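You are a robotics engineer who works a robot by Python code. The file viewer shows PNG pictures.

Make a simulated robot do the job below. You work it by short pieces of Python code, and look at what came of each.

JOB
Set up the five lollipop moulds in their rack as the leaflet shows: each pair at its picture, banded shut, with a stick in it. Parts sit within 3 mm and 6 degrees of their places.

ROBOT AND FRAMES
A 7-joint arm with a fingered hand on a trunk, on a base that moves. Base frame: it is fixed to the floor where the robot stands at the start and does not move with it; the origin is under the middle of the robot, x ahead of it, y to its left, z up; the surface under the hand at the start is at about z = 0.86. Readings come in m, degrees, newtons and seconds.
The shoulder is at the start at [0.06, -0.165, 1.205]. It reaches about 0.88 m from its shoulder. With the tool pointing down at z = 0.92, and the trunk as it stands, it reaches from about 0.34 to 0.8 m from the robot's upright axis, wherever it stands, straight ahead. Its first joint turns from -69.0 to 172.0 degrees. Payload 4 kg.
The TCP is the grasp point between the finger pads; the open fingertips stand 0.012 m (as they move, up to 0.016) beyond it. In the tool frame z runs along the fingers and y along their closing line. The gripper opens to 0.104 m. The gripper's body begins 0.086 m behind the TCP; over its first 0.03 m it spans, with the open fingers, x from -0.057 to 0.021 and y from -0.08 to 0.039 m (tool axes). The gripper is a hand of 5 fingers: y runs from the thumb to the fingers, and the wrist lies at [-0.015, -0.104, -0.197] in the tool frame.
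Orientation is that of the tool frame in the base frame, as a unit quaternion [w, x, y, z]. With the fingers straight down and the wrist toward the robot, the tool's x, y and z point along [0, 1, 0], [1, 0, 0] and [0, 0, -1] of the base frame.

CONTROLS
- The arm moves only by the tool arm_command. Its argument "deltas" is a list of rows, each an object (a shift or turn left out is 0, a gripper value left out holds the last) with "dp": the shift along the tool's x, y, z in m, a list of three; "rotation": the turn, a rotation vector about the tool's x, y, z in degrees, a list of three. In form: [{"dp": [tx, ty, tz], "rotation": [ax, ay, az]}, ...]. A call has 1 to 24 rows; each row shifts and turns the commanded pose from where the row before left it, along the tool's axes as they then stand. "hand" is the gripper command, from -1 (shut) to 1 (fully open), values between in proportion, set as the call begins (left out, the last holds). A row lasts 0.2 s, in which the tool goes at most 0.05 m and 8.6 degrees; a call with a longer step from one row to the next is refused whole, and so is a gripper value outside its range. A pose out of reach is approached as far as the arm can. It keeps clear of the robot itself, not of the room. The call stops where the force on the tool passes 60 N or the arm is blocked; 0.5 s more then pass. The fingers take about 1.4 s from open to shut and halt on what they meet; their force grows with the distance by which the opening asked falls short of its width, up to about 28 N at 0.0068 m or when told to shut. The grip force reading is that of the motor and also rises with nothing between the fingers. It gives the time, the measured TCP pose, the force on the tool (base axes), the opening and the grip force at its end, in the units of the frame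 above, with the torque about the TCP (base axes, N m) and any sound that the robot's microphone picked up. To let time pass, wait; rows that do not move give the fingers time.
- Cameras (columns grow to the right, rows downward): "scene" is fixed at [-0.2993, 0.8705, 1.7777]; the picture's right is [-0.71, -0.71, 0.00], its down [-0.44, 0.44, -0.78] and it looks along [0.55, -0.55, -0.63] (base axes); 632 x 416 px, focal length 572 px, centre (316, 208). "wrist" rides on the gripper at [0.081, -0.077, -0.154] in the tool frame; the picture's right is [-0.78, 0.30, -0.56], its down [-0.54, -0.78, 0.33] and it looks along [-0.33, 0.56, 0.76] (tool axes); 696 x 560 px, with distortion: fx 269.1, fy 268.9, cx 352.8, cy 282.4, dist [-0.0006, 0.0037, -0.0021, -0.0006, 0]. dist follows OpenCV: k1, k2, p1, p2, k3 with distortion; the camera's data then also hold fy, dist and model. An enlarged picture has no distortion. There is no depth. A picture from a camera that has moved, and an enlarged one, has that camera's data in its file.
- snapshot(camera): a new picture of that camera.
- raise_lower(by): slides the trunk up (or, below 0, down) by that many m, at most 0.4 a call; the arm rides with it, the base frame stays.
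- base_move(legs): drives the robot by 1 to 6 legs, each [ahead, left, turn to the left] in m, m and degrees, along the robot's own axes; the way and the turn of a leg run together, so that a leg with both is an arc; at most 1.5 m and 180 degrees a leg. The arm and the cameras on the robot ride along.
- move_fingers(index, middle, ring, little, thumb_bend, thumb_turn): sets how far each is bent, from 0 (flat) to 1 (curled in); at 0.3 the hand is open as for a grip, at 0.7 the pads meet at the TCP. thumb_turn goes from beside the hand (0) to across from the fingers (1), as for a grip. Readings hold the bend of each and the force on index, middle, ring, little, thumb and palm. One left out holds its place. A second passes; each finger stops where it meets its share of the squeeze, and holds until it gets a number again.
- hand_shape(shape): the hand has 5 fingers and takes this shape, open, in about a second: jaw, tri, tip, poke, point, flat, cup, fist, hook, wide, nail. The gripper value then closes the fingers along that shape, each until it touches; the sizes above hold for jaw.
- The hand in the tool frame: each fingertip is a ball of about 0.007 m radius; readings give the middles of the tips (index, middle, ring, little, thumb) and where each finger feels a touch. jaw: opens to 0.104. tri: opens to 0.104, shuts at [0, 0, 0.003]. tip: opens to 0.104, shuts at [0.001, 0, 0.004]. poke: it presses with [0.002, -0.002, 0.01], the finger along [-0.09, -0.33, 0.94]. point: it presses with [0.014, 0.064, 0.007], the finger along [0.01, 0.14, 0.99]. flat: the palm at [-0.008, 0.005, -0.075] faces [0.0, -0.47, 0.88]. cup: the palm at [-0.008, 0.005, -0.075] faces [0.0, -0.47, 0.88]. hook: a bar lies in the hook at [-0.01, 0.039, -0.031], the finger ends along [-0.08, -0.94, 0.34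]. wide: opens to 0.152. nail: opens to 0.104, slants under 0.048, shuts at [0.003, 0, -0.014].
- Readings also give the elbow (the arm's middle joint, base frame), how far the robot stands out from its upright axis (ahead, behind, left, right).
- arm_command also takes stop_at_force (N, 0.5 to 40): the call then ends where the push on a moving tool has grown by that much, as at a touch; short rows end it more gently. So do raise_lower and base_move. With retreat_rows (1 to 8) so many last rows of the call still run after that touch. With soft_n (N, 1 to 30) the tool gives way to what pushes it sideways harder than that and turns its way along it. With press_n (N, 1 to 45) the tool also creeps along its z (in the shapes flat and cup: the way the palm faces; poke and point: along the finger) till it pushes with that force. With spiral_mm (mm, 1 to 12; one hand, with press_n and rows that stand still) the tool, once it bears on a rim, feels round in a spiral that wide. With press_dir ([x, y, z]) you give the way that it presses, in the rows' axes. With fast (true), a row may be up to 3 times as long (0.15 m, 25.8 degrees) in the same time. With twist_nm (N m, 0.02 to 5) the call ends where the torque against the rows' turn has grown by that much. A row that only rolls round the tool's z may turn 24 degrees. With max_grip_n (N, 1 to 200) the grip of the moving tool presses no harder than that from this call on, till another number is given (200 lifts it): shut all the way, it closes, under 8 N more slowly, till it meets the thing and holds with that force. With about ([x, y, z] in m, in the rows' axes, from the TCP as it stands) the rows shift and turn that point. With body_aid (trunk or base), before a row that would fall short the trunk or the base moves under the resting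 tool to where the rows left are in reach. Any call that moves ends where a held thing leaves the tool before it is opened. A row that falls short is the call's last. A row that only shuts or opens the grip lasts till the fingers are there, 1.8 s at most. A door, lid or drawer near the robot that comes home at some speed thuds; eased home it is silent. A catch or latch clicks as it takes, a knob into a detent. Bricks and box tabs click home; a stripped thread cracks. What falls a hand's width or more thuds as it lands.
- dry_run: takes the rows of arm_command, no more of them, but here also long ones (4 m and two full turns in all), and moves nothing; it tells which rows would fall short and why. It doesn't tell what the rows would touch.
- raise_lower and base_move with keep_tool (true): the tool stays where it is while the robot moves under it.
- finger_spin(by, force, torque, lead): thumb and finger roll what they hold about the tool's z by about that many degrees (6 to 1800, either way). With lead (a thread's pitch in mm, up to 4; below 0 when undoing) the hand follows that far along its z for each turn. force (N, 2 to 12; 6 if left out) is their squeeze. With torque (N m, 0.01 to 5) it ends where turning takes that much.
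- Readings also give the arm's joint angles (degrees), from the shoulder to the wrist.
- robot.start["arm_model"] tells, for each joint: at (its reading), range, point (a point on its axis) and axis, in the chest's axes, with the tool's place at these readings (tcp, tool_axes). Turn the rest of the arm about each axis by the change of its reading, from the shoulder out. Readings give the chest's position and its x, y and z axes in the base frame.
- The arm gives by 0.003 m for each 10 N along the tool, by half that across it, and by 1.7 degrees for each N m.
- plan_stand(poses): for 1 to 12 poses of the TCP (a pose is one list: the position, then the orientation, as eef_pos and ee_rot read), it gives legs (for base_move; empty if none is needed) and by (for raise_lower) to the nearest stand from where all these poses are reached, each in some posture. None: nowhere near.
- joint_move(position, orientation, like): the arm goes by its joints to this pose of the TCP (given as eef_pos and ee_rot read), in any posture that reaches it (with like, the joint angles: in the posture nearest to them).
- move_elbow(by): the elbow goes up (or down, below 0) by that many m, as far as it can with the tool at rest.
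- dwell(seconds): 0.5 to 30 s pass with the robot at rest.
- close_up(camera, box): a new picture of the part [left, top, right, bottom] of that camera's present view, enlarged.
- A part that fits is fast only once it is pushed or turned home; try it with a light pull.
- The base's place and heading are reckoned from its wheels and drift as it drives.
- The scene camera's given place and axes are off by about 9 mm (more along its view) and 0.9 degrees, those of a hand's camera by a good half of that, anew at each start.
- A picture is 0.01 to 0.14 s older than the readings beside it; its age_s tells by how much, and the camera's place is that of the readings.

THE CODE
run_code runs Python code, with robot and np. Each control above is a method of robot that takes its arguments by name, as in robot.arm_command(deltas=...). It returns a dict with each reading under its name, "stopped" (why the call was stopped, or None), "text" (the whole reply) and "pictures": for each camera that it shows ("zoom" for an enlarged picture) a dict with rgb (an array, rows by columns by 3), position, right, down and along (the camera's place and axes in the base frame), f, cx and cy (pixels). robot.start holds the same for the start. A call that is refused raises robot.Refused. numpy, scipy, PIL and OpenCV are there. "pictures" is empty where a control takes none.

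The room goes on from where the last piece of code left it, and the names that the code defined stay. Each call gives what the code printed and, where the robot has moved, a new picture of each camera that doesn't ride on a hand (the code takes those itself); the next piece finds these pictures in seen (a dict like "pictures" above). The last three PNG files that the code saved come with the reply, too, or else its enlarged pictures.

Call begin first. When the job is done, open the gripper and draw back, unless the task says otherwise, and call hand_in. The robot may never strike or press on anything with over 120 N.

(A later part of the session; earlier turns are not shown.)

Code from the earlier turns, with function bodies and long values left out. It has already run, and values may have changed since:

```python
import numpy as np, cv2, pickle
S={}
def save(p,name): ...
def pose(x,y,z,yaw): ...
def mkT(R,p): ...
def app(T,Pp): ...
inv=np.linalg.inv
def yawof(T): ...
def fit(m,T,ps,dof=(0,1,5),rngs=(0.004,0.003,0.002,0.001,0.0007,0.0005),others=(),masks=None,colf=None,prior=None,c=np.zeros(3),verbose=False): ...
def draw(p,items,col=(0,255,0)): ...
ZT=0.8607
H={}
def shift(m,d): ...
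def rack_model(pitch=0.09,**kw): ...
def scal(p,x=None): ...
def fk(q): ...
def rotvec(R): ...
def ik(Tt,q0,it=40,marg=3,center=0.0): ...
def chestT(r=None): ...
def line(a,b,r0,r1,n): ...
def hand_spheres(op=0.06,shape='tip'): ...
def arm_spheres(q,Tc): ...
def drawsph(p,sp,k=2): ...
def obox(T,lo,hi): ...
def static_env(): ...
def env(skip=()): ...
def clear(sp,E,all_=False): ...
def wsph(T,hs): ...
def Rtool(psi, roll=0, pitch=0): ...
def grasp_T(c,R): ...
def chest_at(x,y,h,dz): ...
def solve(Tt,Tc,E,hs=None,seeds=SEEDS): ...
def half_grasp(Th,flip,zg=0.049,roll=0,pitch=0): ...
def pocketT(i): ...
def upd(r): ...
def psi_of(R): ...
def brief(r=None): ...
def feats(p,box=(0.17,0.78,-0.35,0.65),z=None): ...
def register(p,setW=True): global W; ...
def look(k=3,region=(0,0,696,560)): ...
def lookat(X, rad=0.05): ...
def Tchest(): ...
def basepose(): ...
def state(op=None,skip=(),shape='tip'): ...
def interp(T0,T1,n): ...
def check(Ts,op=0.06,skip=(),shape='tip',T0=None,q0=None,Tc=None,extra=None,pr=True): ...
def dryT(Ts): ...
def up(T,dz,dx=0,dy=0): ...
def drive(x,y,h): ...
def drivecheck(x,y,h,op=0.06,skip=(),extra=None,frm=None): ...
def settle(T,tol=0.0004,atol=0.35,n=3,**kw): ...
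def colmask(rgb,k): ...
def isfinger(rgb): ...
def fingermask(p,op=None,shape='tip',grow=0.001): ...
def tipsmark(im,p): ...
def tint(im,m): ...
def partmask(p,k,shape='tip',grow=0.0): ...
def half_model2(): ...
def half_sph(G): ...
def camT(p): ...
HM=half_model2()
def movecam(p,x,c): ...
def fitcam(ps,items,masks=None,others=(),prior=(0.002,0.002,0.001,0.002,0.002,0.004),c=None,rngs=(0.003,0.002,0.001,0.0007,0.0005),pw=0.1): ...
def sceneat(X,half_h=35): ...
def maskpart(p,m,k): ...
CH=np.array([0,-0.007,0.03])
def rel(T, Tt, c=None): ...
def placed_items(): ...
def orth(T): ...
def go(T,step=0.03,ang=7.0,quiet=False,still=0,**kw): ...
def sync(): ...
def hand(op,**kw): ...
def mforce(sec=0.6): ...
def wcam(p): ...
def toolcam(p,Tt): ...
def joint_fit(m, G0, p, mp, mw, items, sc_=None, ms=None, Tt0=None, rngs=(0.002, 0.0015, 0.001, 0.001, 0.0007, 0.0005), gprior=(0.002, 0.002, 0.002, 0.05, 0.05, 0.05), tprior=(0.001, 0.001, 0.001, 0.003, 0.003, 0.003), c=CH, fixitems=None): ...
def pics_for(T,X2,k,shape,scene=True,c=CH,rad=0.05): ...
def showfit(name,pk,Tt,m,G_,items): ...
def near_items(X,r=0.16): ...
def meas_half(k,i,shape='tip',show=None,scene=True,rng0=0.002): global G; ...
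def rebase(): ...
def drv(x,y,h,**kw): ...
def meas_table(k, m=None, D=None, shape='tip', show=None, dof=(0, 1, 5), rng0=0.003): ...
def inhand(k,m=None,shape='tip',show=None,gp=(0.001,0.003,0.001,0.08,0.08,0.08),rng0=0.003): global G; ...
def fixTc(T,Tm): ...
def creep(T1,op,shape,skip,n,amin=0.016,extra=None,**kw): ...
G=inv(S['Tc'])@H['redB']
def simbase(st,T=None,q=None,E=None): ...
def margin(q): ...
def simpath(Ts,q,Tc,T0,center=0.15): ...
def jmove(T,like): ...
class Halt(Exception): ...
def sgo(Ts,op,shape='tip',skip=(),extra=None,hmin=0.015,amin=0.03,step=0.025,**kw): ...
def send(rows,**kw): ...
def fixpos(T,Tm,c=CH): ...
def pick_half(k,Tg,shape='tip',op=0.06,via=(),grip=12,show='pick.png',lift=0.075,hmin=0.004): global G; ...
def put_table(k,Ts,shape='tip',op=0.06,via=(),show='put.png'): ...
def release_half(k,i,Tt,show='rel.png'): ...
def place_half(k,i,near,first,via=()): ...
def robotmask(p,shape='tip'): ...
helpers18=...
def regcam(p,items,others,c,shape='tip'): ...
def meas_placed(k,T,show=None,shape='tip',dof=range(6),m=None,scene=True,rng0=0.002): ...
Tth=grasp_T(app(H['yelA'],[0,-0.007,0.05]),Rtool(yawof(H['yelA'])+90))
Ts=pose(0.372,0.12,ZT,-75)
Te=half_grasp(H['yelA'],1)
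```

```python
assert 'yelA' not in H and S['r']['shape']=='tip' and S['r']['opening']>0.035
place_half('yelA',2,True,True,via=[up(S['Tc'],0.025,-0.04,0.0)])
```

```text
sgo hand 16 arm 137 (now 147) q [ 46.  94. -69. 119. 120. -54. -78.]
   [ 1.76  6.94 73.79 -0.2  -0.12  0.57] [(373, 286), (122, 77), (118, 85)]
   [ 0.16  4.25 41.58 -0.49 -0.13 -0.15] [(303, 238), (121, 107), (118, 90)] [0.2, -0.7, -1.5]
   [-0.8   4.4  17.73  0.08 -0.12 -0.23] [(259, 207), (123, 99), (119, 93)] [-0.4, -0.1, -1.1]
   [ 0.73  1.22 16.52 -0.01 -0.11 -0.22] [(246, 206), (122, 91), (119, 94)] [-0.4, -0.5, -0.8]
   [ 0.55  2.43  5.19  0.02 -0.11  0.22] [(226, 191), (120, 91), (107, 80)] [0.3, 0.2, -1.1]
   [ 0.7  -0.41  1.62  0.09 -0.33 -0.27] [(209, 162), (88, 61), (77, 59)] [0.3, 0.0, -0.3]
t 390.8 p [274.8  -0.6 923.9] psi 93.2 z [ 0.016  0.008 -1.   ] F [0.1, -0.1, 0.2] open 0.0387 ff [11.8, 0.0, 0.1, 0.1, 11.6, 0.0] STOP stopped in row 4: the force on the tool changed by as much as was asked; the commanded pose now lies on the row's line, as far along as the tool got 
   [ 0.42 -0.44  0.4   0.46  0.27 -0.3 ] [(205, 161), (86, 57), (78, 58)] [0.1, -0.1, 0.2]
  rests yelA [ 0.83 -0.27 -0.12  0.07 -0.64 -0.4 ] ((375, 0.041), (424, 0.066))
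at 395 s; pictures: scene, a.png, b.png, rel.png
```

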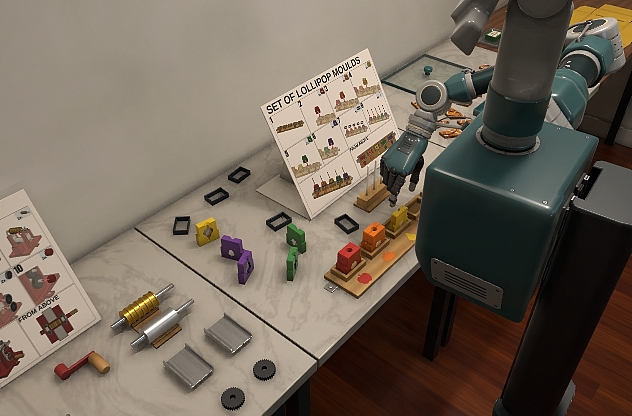

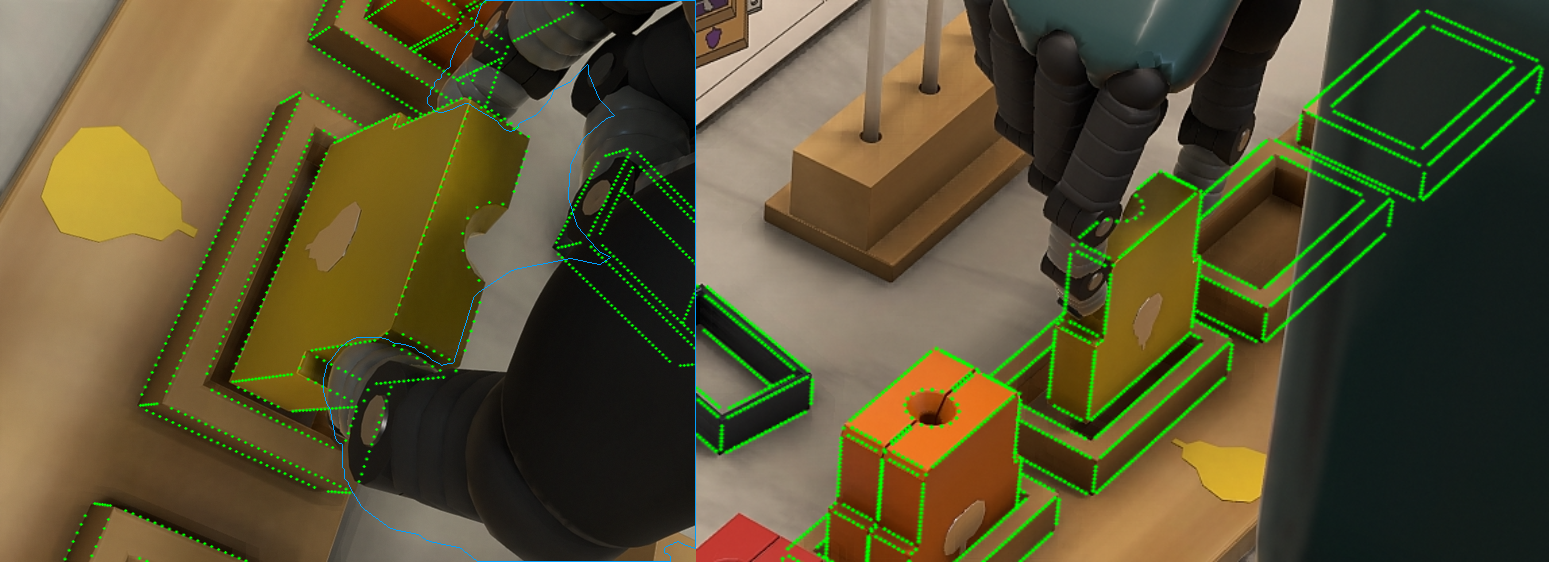

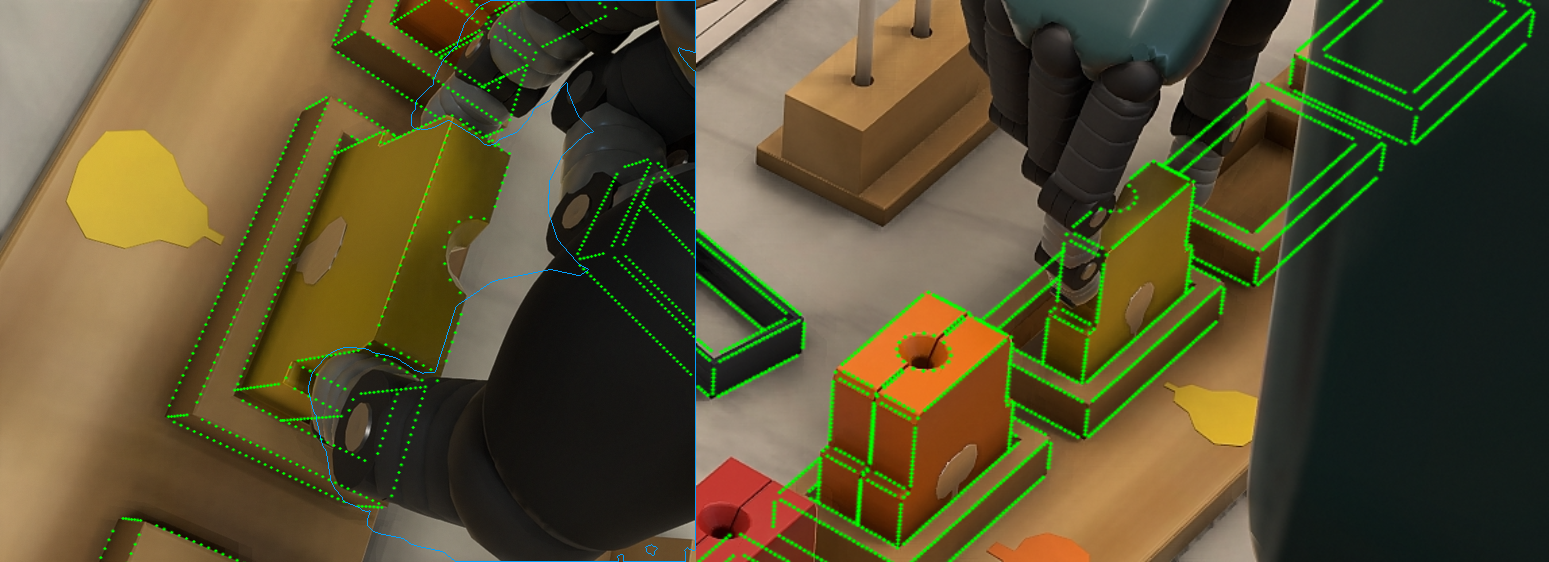

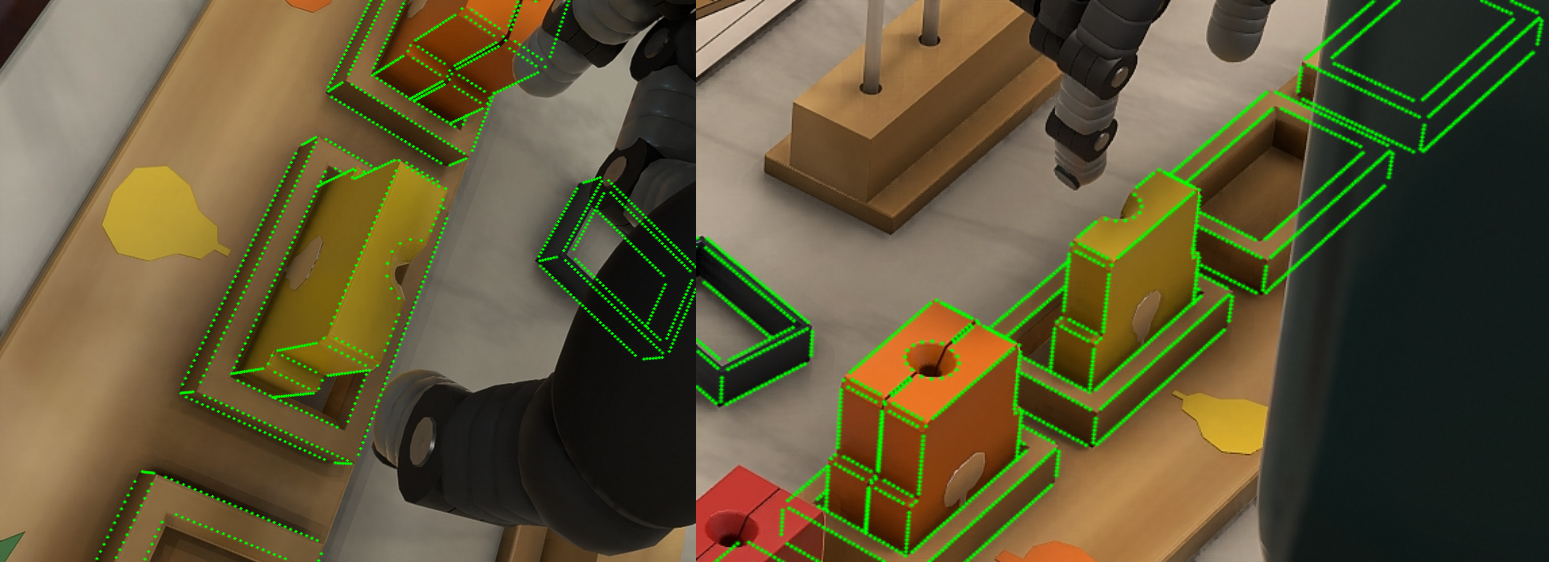

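```python
Te=half_grasp(H['yelB'],0,roll=-5)
pick_half('yelB',Te,via=[up(S['Tc'],0.025),mkT(Rtool(85),[0.33,0.22,1.01]),up(Te,0.08,-0.05,0.01)])
place_half('yelB',2,False,False,via=[up(S['Tc'],0.025,-0.03,0),mkT(Rtool(85,-5),[0.33,0.22,1.015]),mkT(Rtool(90,-5),[0.295,0.04,1.015])])
```

```text
sgo hand 47 arm 64 (now 69) q [ 64.  19. -66.  56.  84. -58. -49.]
  seen yelB [-1.69 -1.06 -2.74  0.    0.    0.07] (171, 0.067)
  seen yelB [ 0.93  0.36  0.01  0.    0.   -0.12] (178, 0.069)
  seen yelB [ 0.13  0.3  -0.19  0.    0.   -0.13] (162, 0.067)
  grasp err [-0.31 -0.11 -0.16 -0.    0.   -0.  ]
t 406.7 p [580.7 332.2 912.1] psi 81.4 z [ 0.089 -0.014 -0.996] F [-0.2, 0.5, 0.0] open 0.0412 ff [11.3, 0.1, 0.0, 0.0, 11.3, 0.0]  
  in hand moved [-1.12  0.31  0.09  0.51 -0.06  0.99] (278, 0.029) centre [ 0.8 -1.   5. ]
  in hand moved [-0.11  0.43  0.28 -0.1  -0.42 -0.55] (275, 0.024) centre [ 1.2 -1.1  4.7]
  sgo hand 14 arm 87 (now 148) q [ 43.  95. -67. 120. 118. -48. -79.]
   [-0.02 -3.28 72.05  0.26 -0.12  0.11] [(308, 178), (120, 73), (111, 81)]
   [ 0.51 -6.78 39.35  0.58 -0.55  0.04] [(238, 124), (95, 67), (92, 57)] [-0.3, 0.0, -1.7]
  resync [ 1.7  -0.16  1.14 -0.77 -2.59 -0.06]
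   [-0.26 -5.04 17.11 -0.44  0.51 -0.47] [(273, 208), (88, 74), (77, 34)] [0.1, -1.3, -1.0]
   [ 0.49 -0.13 16.39  0.09  0.03 -0.03] [(269, 211), (77, 52), (68, 35)] [-0.2, 1.2, -0.2]
   [-0.64  0.5   4.85  0.03  0.   -1.33] [(236, 192), (85, 53), (59, 37)] [0.0, -0.7, -0.8]
t 422.5 p [291.1   1.1 924.6] psi 94.5 z [ 0.108 -0.003 -0.994] F [-0.4, 0.7, 0.1] open 0.0404 ff [11.8, 0.0, 0.0, 0.0, 11.3, 0.0] STOP stopped in row 6: the force on the tool changed by as much as was asked; the commanded pose now lies on the row's line, as far along as the tool got 
   [-0.6  -0.35  0.08  0.36 -0.24  0.79] [(232, 174), (72, 62), (54, 30)] [-0.4, 0.7, 0.1]
  rests yelB [-0.81 -0.32  0.08  0.1   0.28  0.54] ((348, 0.056), (374, 0.019))
at 427 s; pictures: scene, a.png, b.png, rel.png
```

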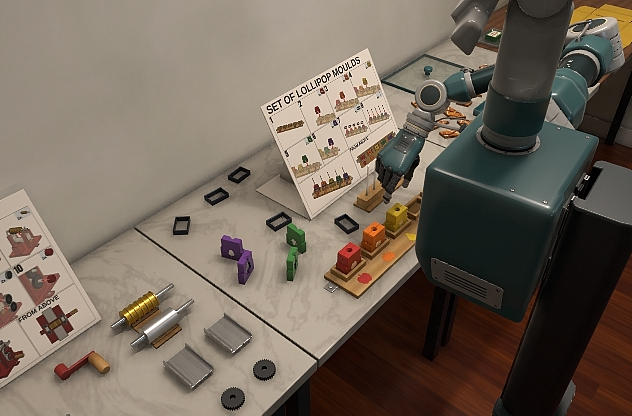

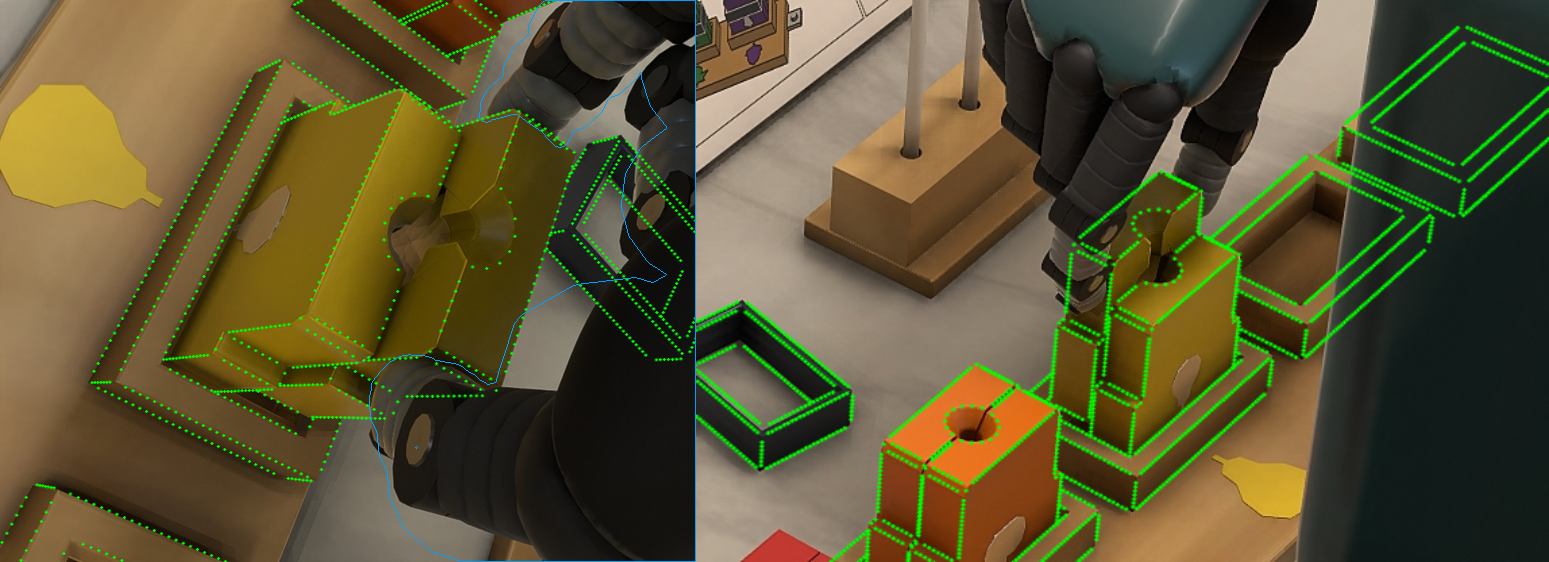

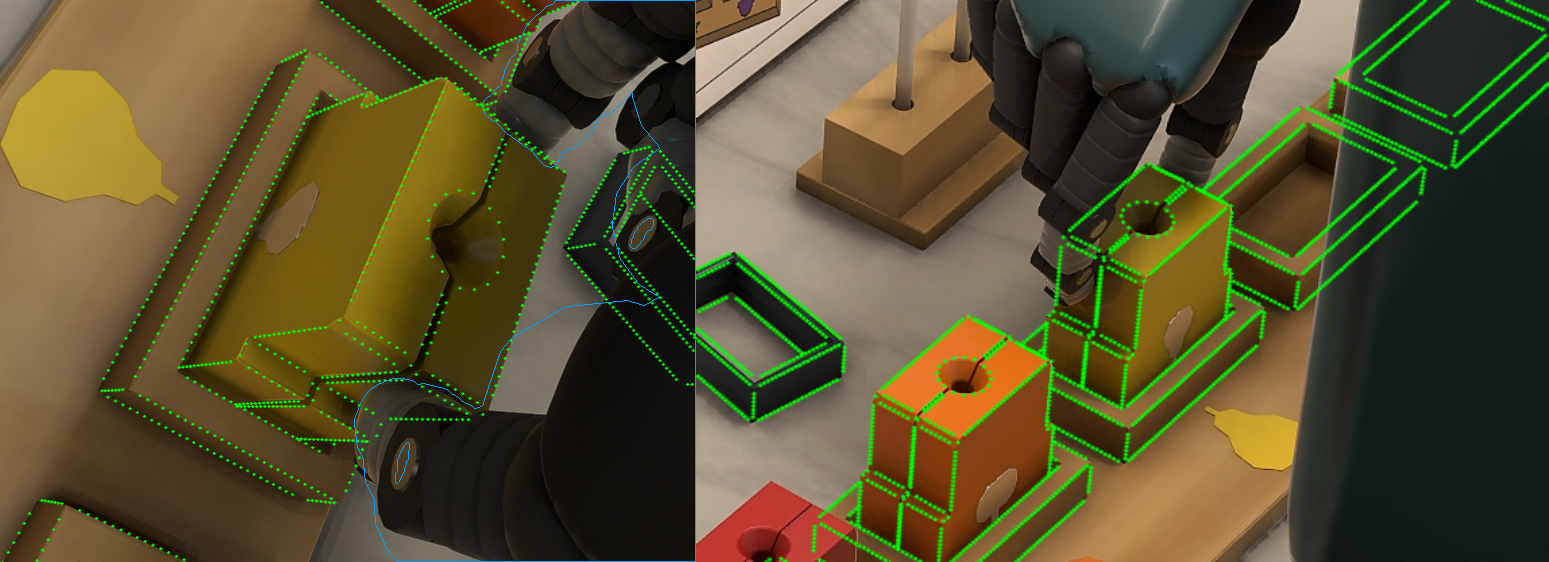

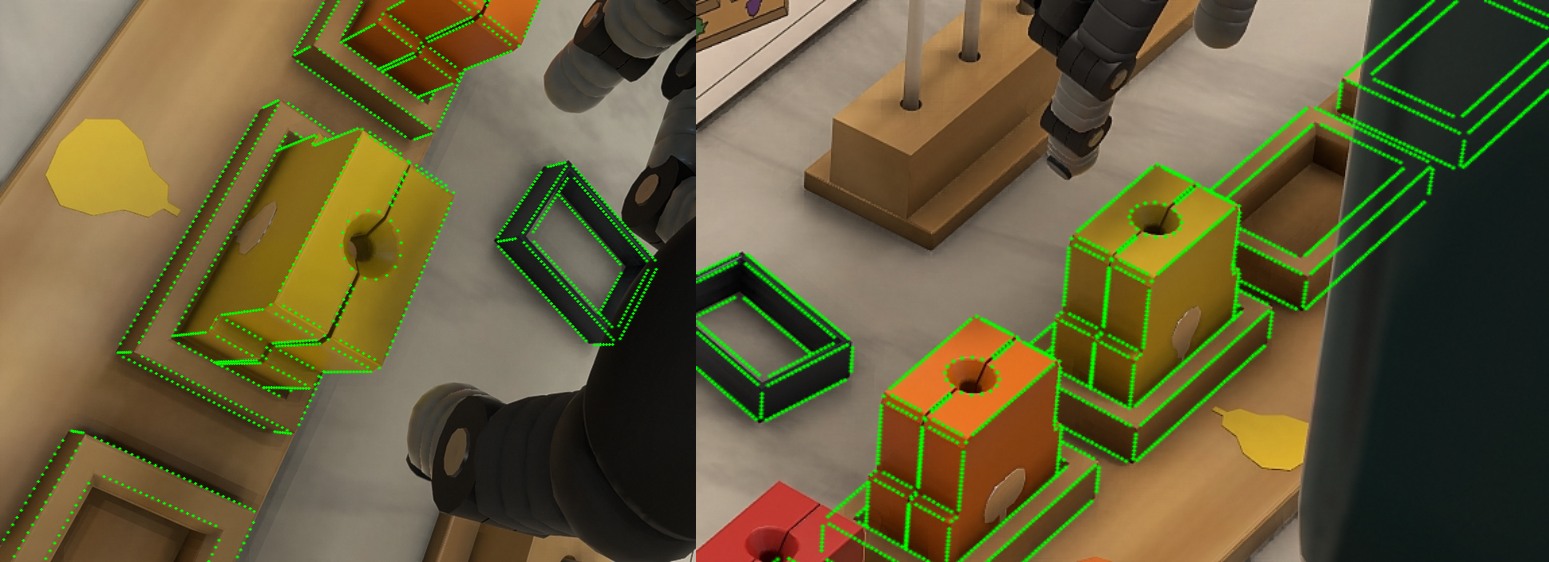

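```python
sgo([up(S['Tc'],0.03),mkT(Rtool(50),[0.33,0.25,1.04])],0.06)
drv(-0.11,0.12,10)
sgo([mkT(Rtool(15),[0.37,0.2,1.03])],0.06)
p=register(look()); sync(); print(basepose())
Te=half_grasp(H['grB'],1)
pick_half('grB',Te,via=[up(Te,0.08)])
```

```text
sgo hand 52 arm 147 (now 213) q [ 52.  52. -62. 135.  50. -72.  35.]
drive clearance (np.float64(0.09668411609426146), 'orA', np.int64(10))
base [-0.11   0.122  9.619] None
  sgo hand 93 arm 157 (now 157) q [ 53.  30. -64. 122.  29. -96.  66.]
reg 1877 / 2397 scale 1.0025 dyaw 0.14 shift at centre [ 2.8 -1.1]
(np.float64(-0.10626304117861443), np.float64(0.11903062551903477), 9.761633202657096)
  sgo hand 33 arm 125 (now 128) q [ 47.  25. -69. 106.  16. -93.  78.]
  seen grB [-1.33  1.85 -1.7   0.    0.    0.29] (170, 0.082)
  seen grB [ 0.39 -1.13  1.13  0.    0.    0.12] (162, 0.078)
  seen grB [-1.25  1.49 -0.07  0.    0.    0.16] (146, 0.07)
  seen grB [-0.13 -0.82 -0.64  0.    0.    0.17] (155, 0.067)
  grasp err [-0.82 -0.11 -0.64 -0.    0.    0.  ]
t 440.6 p [417.4 201.5 913.3] psi -1.3 z [ 0.001 -0.001 -1.   ] F [0.1, 0.4, -0.1] open 0.0392 ff [11.0, 0.1, 0.0, 0.0, 10.7, 0.0]  
  in hand moved [ 0.99 -0.03 -0.   -0.01 -0.01  0.14] (275, 0.008) centre [ 0.8 -0.9  5.6]
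  in hand moved [ 0.04 -0.03 -0.16  0.1  -0.39  0.22] (273, 0.016) centre [ 0.9 -0.9  5.8]
at 443 s; pictures: scene, pick.png
```

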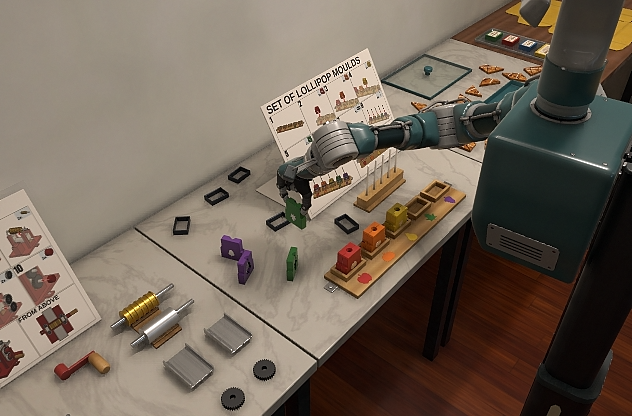

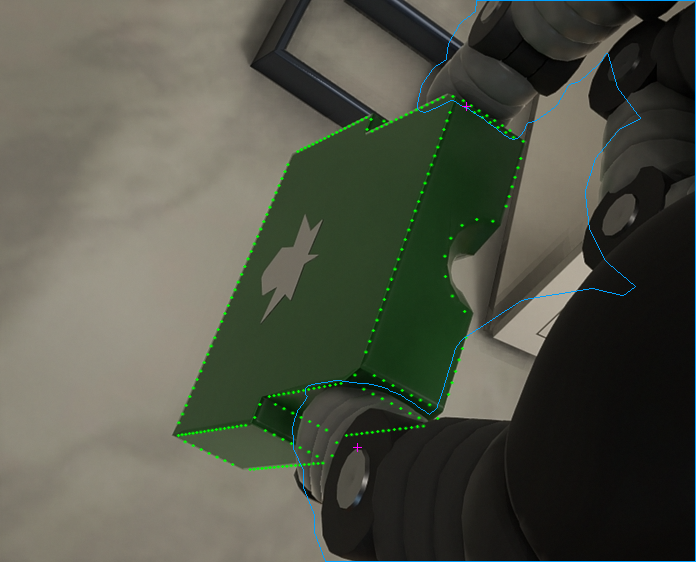

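```python
place_half('grB',3,True,True,via=[up(S['Tc'],0.025,-0.02,0),mkT(Rtool(85),[0.31,0.10,1.015]),mkT(Rtool(90),[0.285,-0.07,1.015])])
Te=half_grasp(H['grA'],0)
pick_half('grA',Te,via=[up(S['Tc'],0.025),mkT(Rtool(100),[0.30,0.15,1.01]),up(Te,0.08)])
```

```text
sgo hand 27 arm 144 (now 145) q [ 42.  89. -64. 117. 117. -54. -72.]
   [ 0.32  7.02 70.34  0.12 -0.03 -0.33] [(362, 271), (124, 88), (127, 85)]
   [ 0.49  3.97 39.77 -0.48  0.14  0.09] [(303, 245), (124, 85), (131, 82)] [0.5, -0.6, -0.6]
   [-1.04  3.53 20.24  0.05 -0.47  0.87] [(263, 220), (124, 93), (122, 96)] [0.8, 1.1, -0.5]
   [ 0.64  2.09 15.64  0.09  0.05 -0.79] [(254, 218), (122, 89), (126, 100)] [-0.4, -0.2, -1.0]
   [-0.35  2.53  5.04  0.28 -0.1  -0.35] [(237, 180), (119, 91), (113, 75)] [-0.3, -1.1, -0.3]
   [ 0.03 -0.53  2.71  0.98  0.2   0.16] [(215, 151), (92, 64), (88, 66)] [0.7, -0.1, -1.3]
t 457.4 p [283.9 -92.4 925.3] psi 93.8 z [-0.01   0.012 -1.   ] F [0.5, -0.3, -0.3] open 0.0383 ff [11.0, 0.1, 0.0, 0.1, 10.9, 0.0] STOP stopped in row 4: the force on the tool changed by as much as was asked; the commanded pose now lies on the row's line, as far along as the tool got 
   [ 0.26 -0.36  0.18  0.94  0.18  0.41] [(203, 145), (81, 55), (82, 53)] [0.5, -0.3, -0.3]
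  rests grB [ 0.43 -0.42  0.03  0.19 -0.21 -0.01] ((378, 0.059), (428, 0.041))
  sgo hand 50 arm 122 (now 123) q [ 58.  22. -71.  82.  92. -72. -63.]
  seen grA [-2.17  1.1   0.34  0.    0.   -0.08] (167, 0.095)
  seen grA [ 0.47 -0.11  0.31  0.    0.    0.08] (158, 0.119)
  seen grA [ 0.41 -0.29 -0.58  0.    0.   -0.02] (150, 0.082)
  grasp err [ 0.29 -0.41 -0.58 -0.    0.   -0.  ]
t 471.7 p [364.3 263.9 913.1] psi 123.3 z [ 0.006 -0.    -1.   ] F [0.0, -0.2, 0.4] open 0.039 ff [11.8, 0.0, 0.0, 0.1, 11.9, 0.0]  
  in hand moved [-0.74 -0.04  0.06  0.56  0.1  -0.04] (267, 0.012) centre [-0.3 -0.3  5.5]
  in hand moved [ 0.02  0.01  0.05  0.02 -0.05  0.09] (267, 0.004) centre [-0.3 -0.3  5.5]
at 474 s; pictures: scene, b.png, rel.png, pick.png
```

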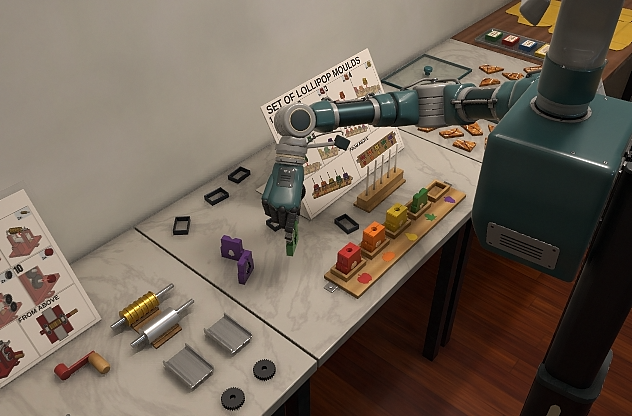

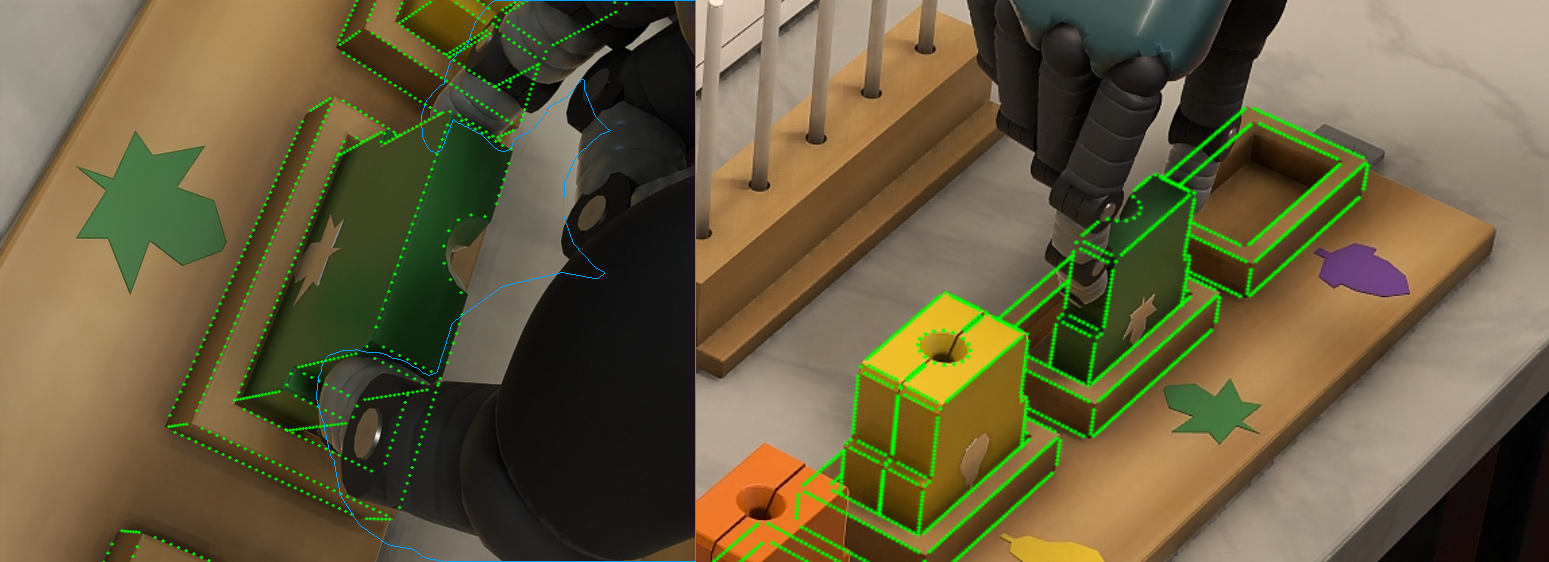

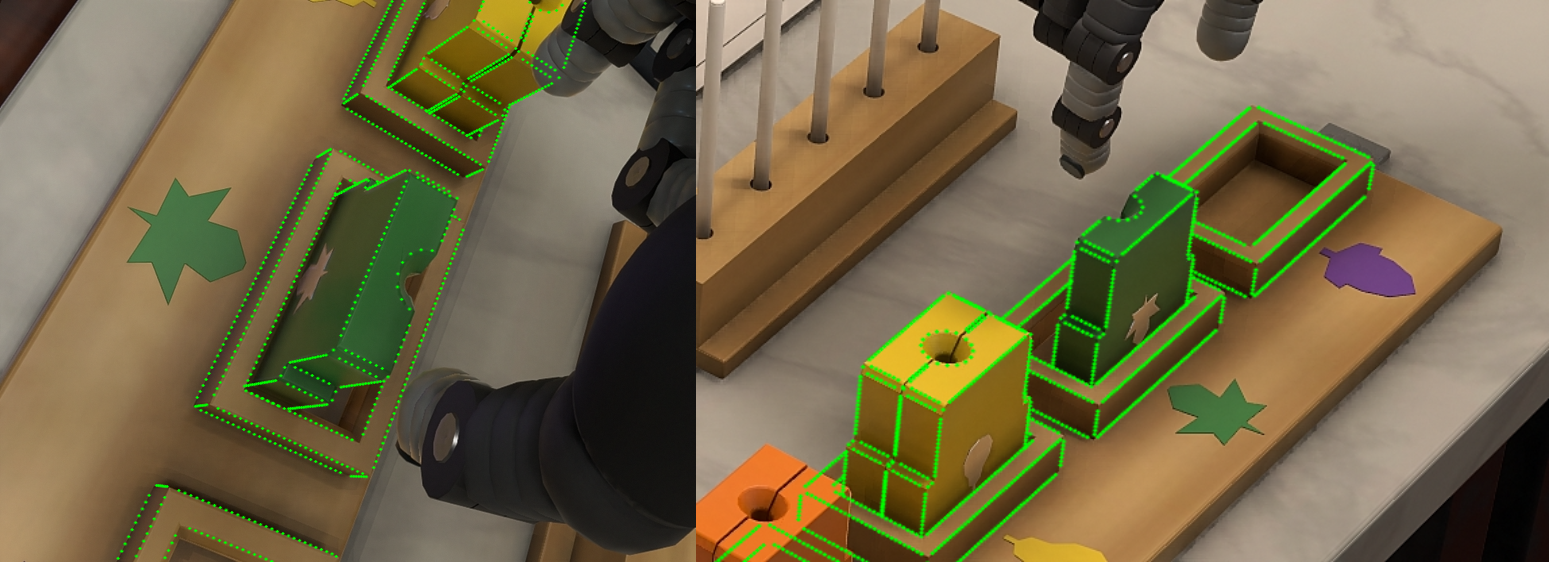

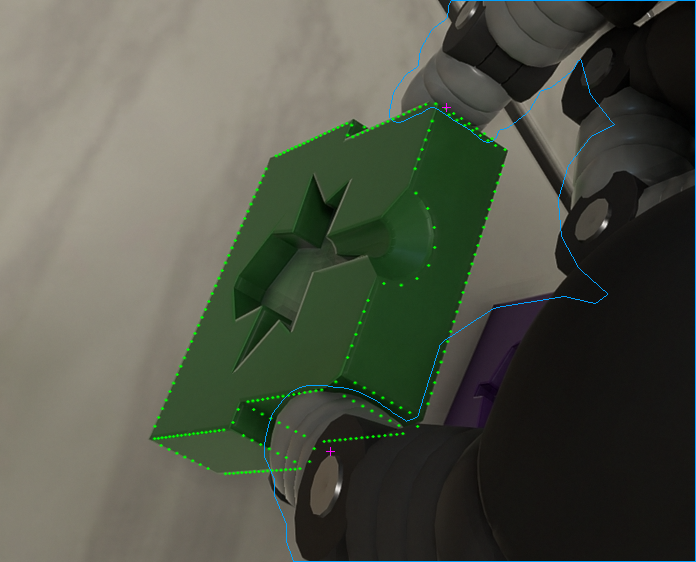

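```python
place_half('grA',3,False,False,via=[up(S['Tc'],0.025,-0.02,0),mkT(Rtool(95),[0.31,0.10,1.015]),mkT(Rtool(93),[0.295,-0.07,1.015])])
Te=half_grasp(H['puA'],0)
pick_half('puA',Te,via=[up(S['Tc'],0.025),mkT(Rtool(100),[0.30,0.15,1.01]),up(Te,0.08)],op=0.058)
```

```text
sgo hand 14 arm 139 (now 142) q [ 39.  88. -58. 115. 116. -55. -72.]
   [-1.01 -4.62 73.56  0.04 -0.27 -0.26] [(424, 310), (114, 80), (116, 83)]
   [ 1.24 -5.63 38.85 -0.57 -0.5   0.86] [(319, 251), (90, 55), (98, 54)] [-0.2, 0.1, -0.5]
   [-0.76 -3.6  17.42  0.    0.15 -0.15] [(272, 224), (78, 61), (73, 31)] [-0.3, -1.3, -0.4]
   [ 0.23 -0.45 17.77  0.28  0.21 -0.31] [(268, 224), (73, 61), (70, 36)] [0.1, -0.5, -1.1]
   [-0.    0.14  5.91 -0.52 -0.37  0.12] [(234, 212), (68, 58), (53, 37)] [-0.1, -0.6, -1.1]
t 486.8 p [299.4 -90.7 925.2] psi 93.6 z [ 0.004 -0.008 -1.   ] F [0.0, -0.8, -0.3] open 0.0373 ff [12.1, 0.0, 0.1, 0.0, 12.3, 0.1] STOP stopped in row 6: the force on the tool changed by as much as was asked; the commanded pose now lies on the row's line, as far along as the tool got 
   [-0.    0.63  0.39  1.22 -0.06  0.25] [(223, 197), (68, 48), (54, 30)] [0.0, -0.8, -0.3]
  rests grA [-0.31  0.44  0.16  0.21  0.51  0.03] ((349, 0.053), (375, 0.038))
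  sgo hand 23 arm 121 (now 123) q [ 62.   5. -67.  55.  89. -73. -68.]
  seen puA [-0.06  0.09 -0.11  0.    0.   -0.12] (161, 0.047)
  seen puA [ 0.63  0.31 -0.15  0.    0.   -0.14] (156, 0.047)
  seen puA [-0.22 -0.19 -0.13  0.    0.   -0.14] (141, 0.08)
  grasp err [ 0.19  0.24 -0.13  0.   -0.   -0.  ]
t 503.0 p [427.7 341.4 912.5] psi 116.5 z [ 0.002 -0.002 -1.   ] F [0.9, -0.2, 0.4] open 0.0409 ff [11.4, 0.0, 0.0, 0.1, 11.4, 0.1]  
  in hand moved [ 0.02 -0.25 -0.08  0.06  0.02  0.13] (267, 0.008) centre [-0.4 -0.2  5.2]
  in hand moved [ 0.01  0.03 -0.03  0.31  0.1   0.1 ] (266, 0.003) centre [-0.4 -0.2  5.2]
at 505 s; pictures: scene, b.png, rel.png, pick.png
```

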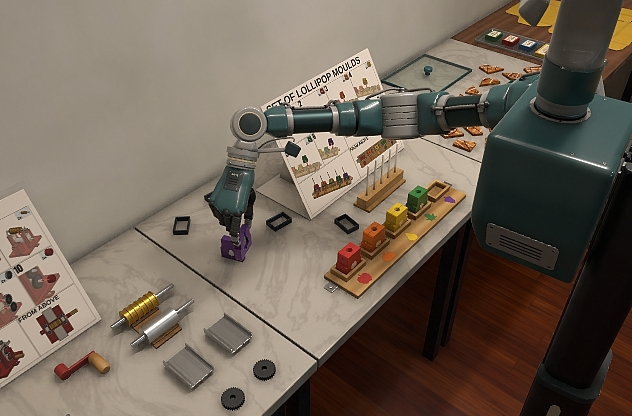

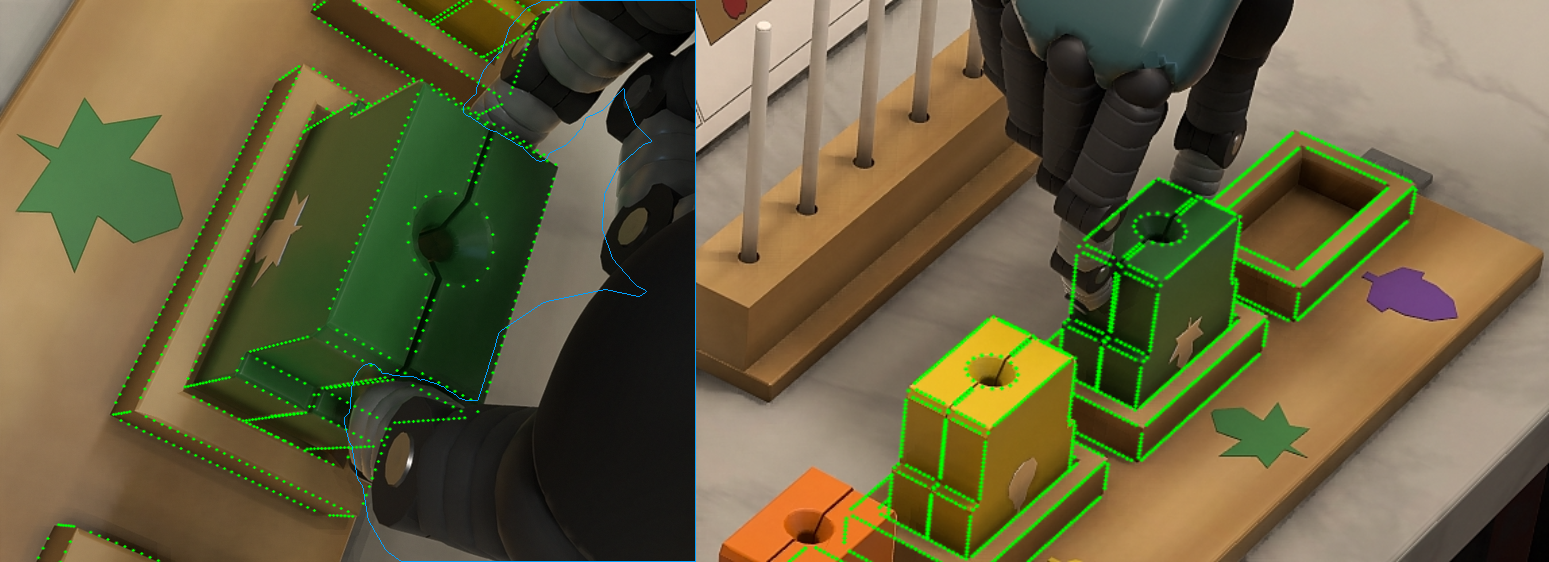

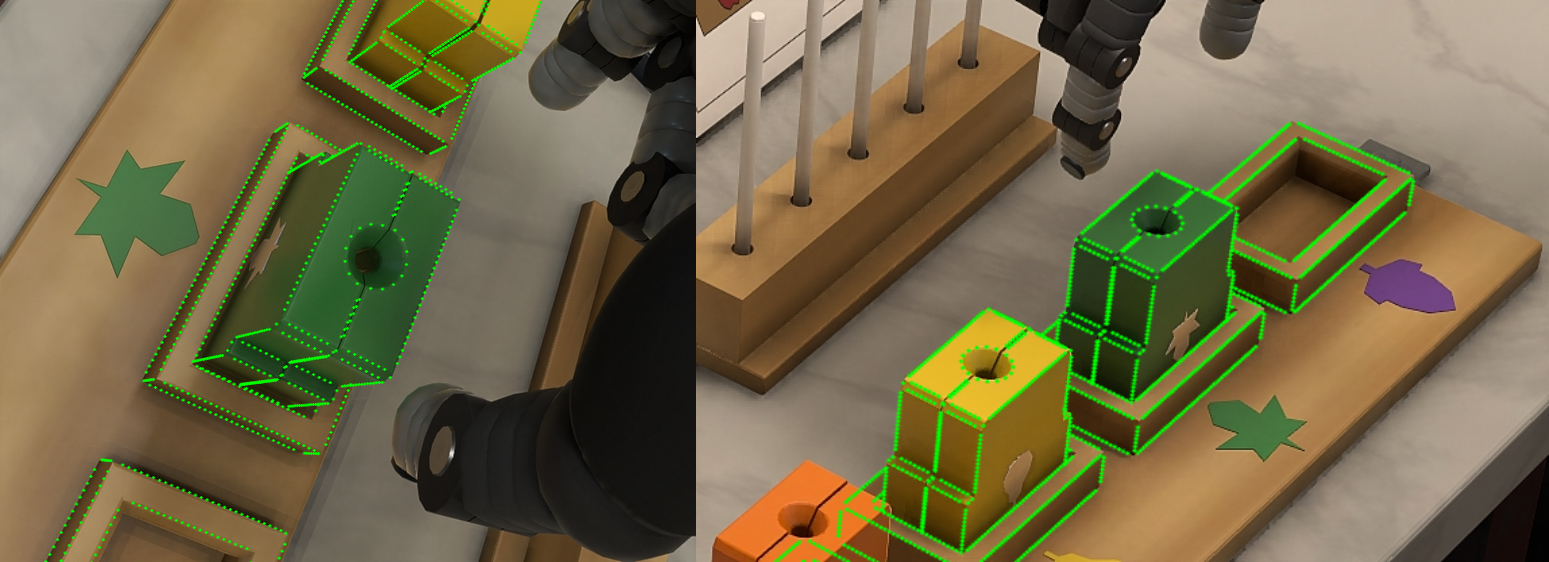

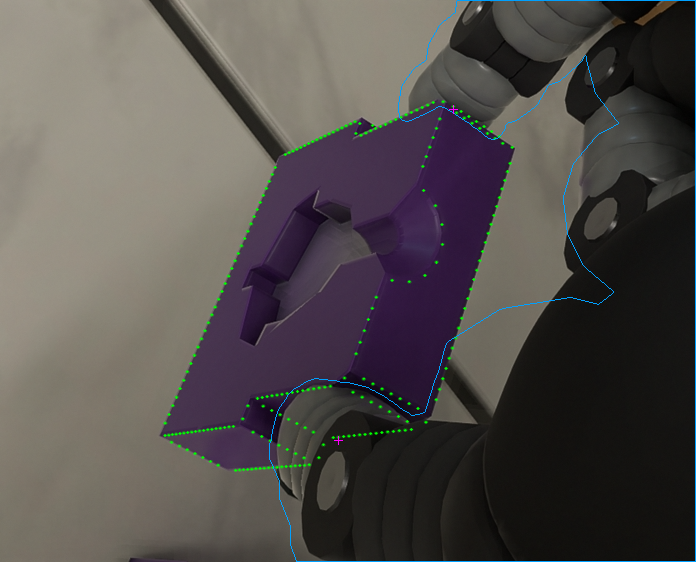

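```python
place_half('puA',4,False,True,via=[up(S['Tc'],0.025,-0.03,0),mkT(Rtool(95),[0.30,0.10,1.015]),mkT(Rtool(93),[0.29,-0.16,1.015])])
Te=half_grasp(H['puB'],1)
pick_half('puB',Te,via=[up(S['Tc'],0.025,-0.01),mkT(Rtool(85),[0.29,0.10,1.01]),up(Te,0.08)])
```

```text
sgo hand 28 arm 144 (now 163) q [ 33.  96. -59. 106. 130. -58. -93.]
   [-0.9   7.68 69.18  0.11  0.25  0.15] [(309, 241), (114, 66), (114, 82)]
   [ 1.11  4.34 41.75 -0.21 -0.12  0.36] [(287, 216), (116, 79), (111, 88)] [-0.4, 0.3, -1.0]
   [-0.47  3.79 18.9   0.49 -0.07 -0.11] [(258, 217), (114, 91), (117, 95)] [0.3, 0.3, -1.1]
   [ 0.04  1.42 17.   -0.19 -0.07 -0.2 ] [(257, 200), (112, 59), (106, 84)] [-0.7, 0.0, -1.0]
   [ 0.42  1.97  5.79 -0.24  0.12 -0.27] [(239, 182), (112, 63), (92, 59)] [-0.1, -0.2, -0.3]
   [ 0.2  -0.78  1.44  1.15 -0.8   0.3 ] [(239, 207), (116, 87), (85, 51)] [-0.3, -1.0, -0.7]
t 520.0 p [ 304.6 -180.2  924.8] psi 93.7 z [ 0.018 -0.002 -1.   ] F [0.1, -0.7, 0.0] open 0.0404 ff [12.4, 0.0, 0.1, 0.1, 12.3, 0.0] STOP stopped in row 3: the force on the tool changed by as much as was asked; the commanded pose now lies on the row's line, as far along as the tool got 
   [-0.37 -0.87  0.16  0.19 -0.37  0.35] [(230, 187), (107, 74), (86, 56)] [0.1, -0.7, 0.0]
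  rests puA [-0.95 -0.89 -0.01 -0.11  0.42  0.13] ((298, 0.051), (470, 0.07))
  sgo hand 50 arm 129 (now 124) q [ 52.   8. -62.  76.  23. -70.  44.]
  seen puB [ 1.35 -0.35 -3.41  0.    0.    0.24] (165, 0.116)
  seen puB [-1.24 -0.36  0.22  0.    0.    0.22] (166, 0.089)
  seen puB [ 0.01 -0.85  0.81  0.    0.    0.11] (149, 0.083)
  grasp err [-0.85  0.02  0.81 -0.    0.    0.  ]
t 538.3 p [495.4 326.5 913.6] psi 24.6 z [ 0.012  0.004 -1.   ] F [1.1, -0.2, -0.8] open 0.0405 ff [11.1, 0.0, 0.0, 0.1, 11.4, 0.1]  
  in hand moved [ 1.19 -0.09 -0.41 -0.3  -0.53  0.43] (269, 0.024) centre [ 0.9 -1.2  4.6]
  in hand moved [-0.16 -0.19  0.09  0.03  0.1  -0.25] (271, 0.009) centre [ 1.1 -1.1  4.5]
at 541 s; pictures: scene, b.png, rel.png, pick.png
```

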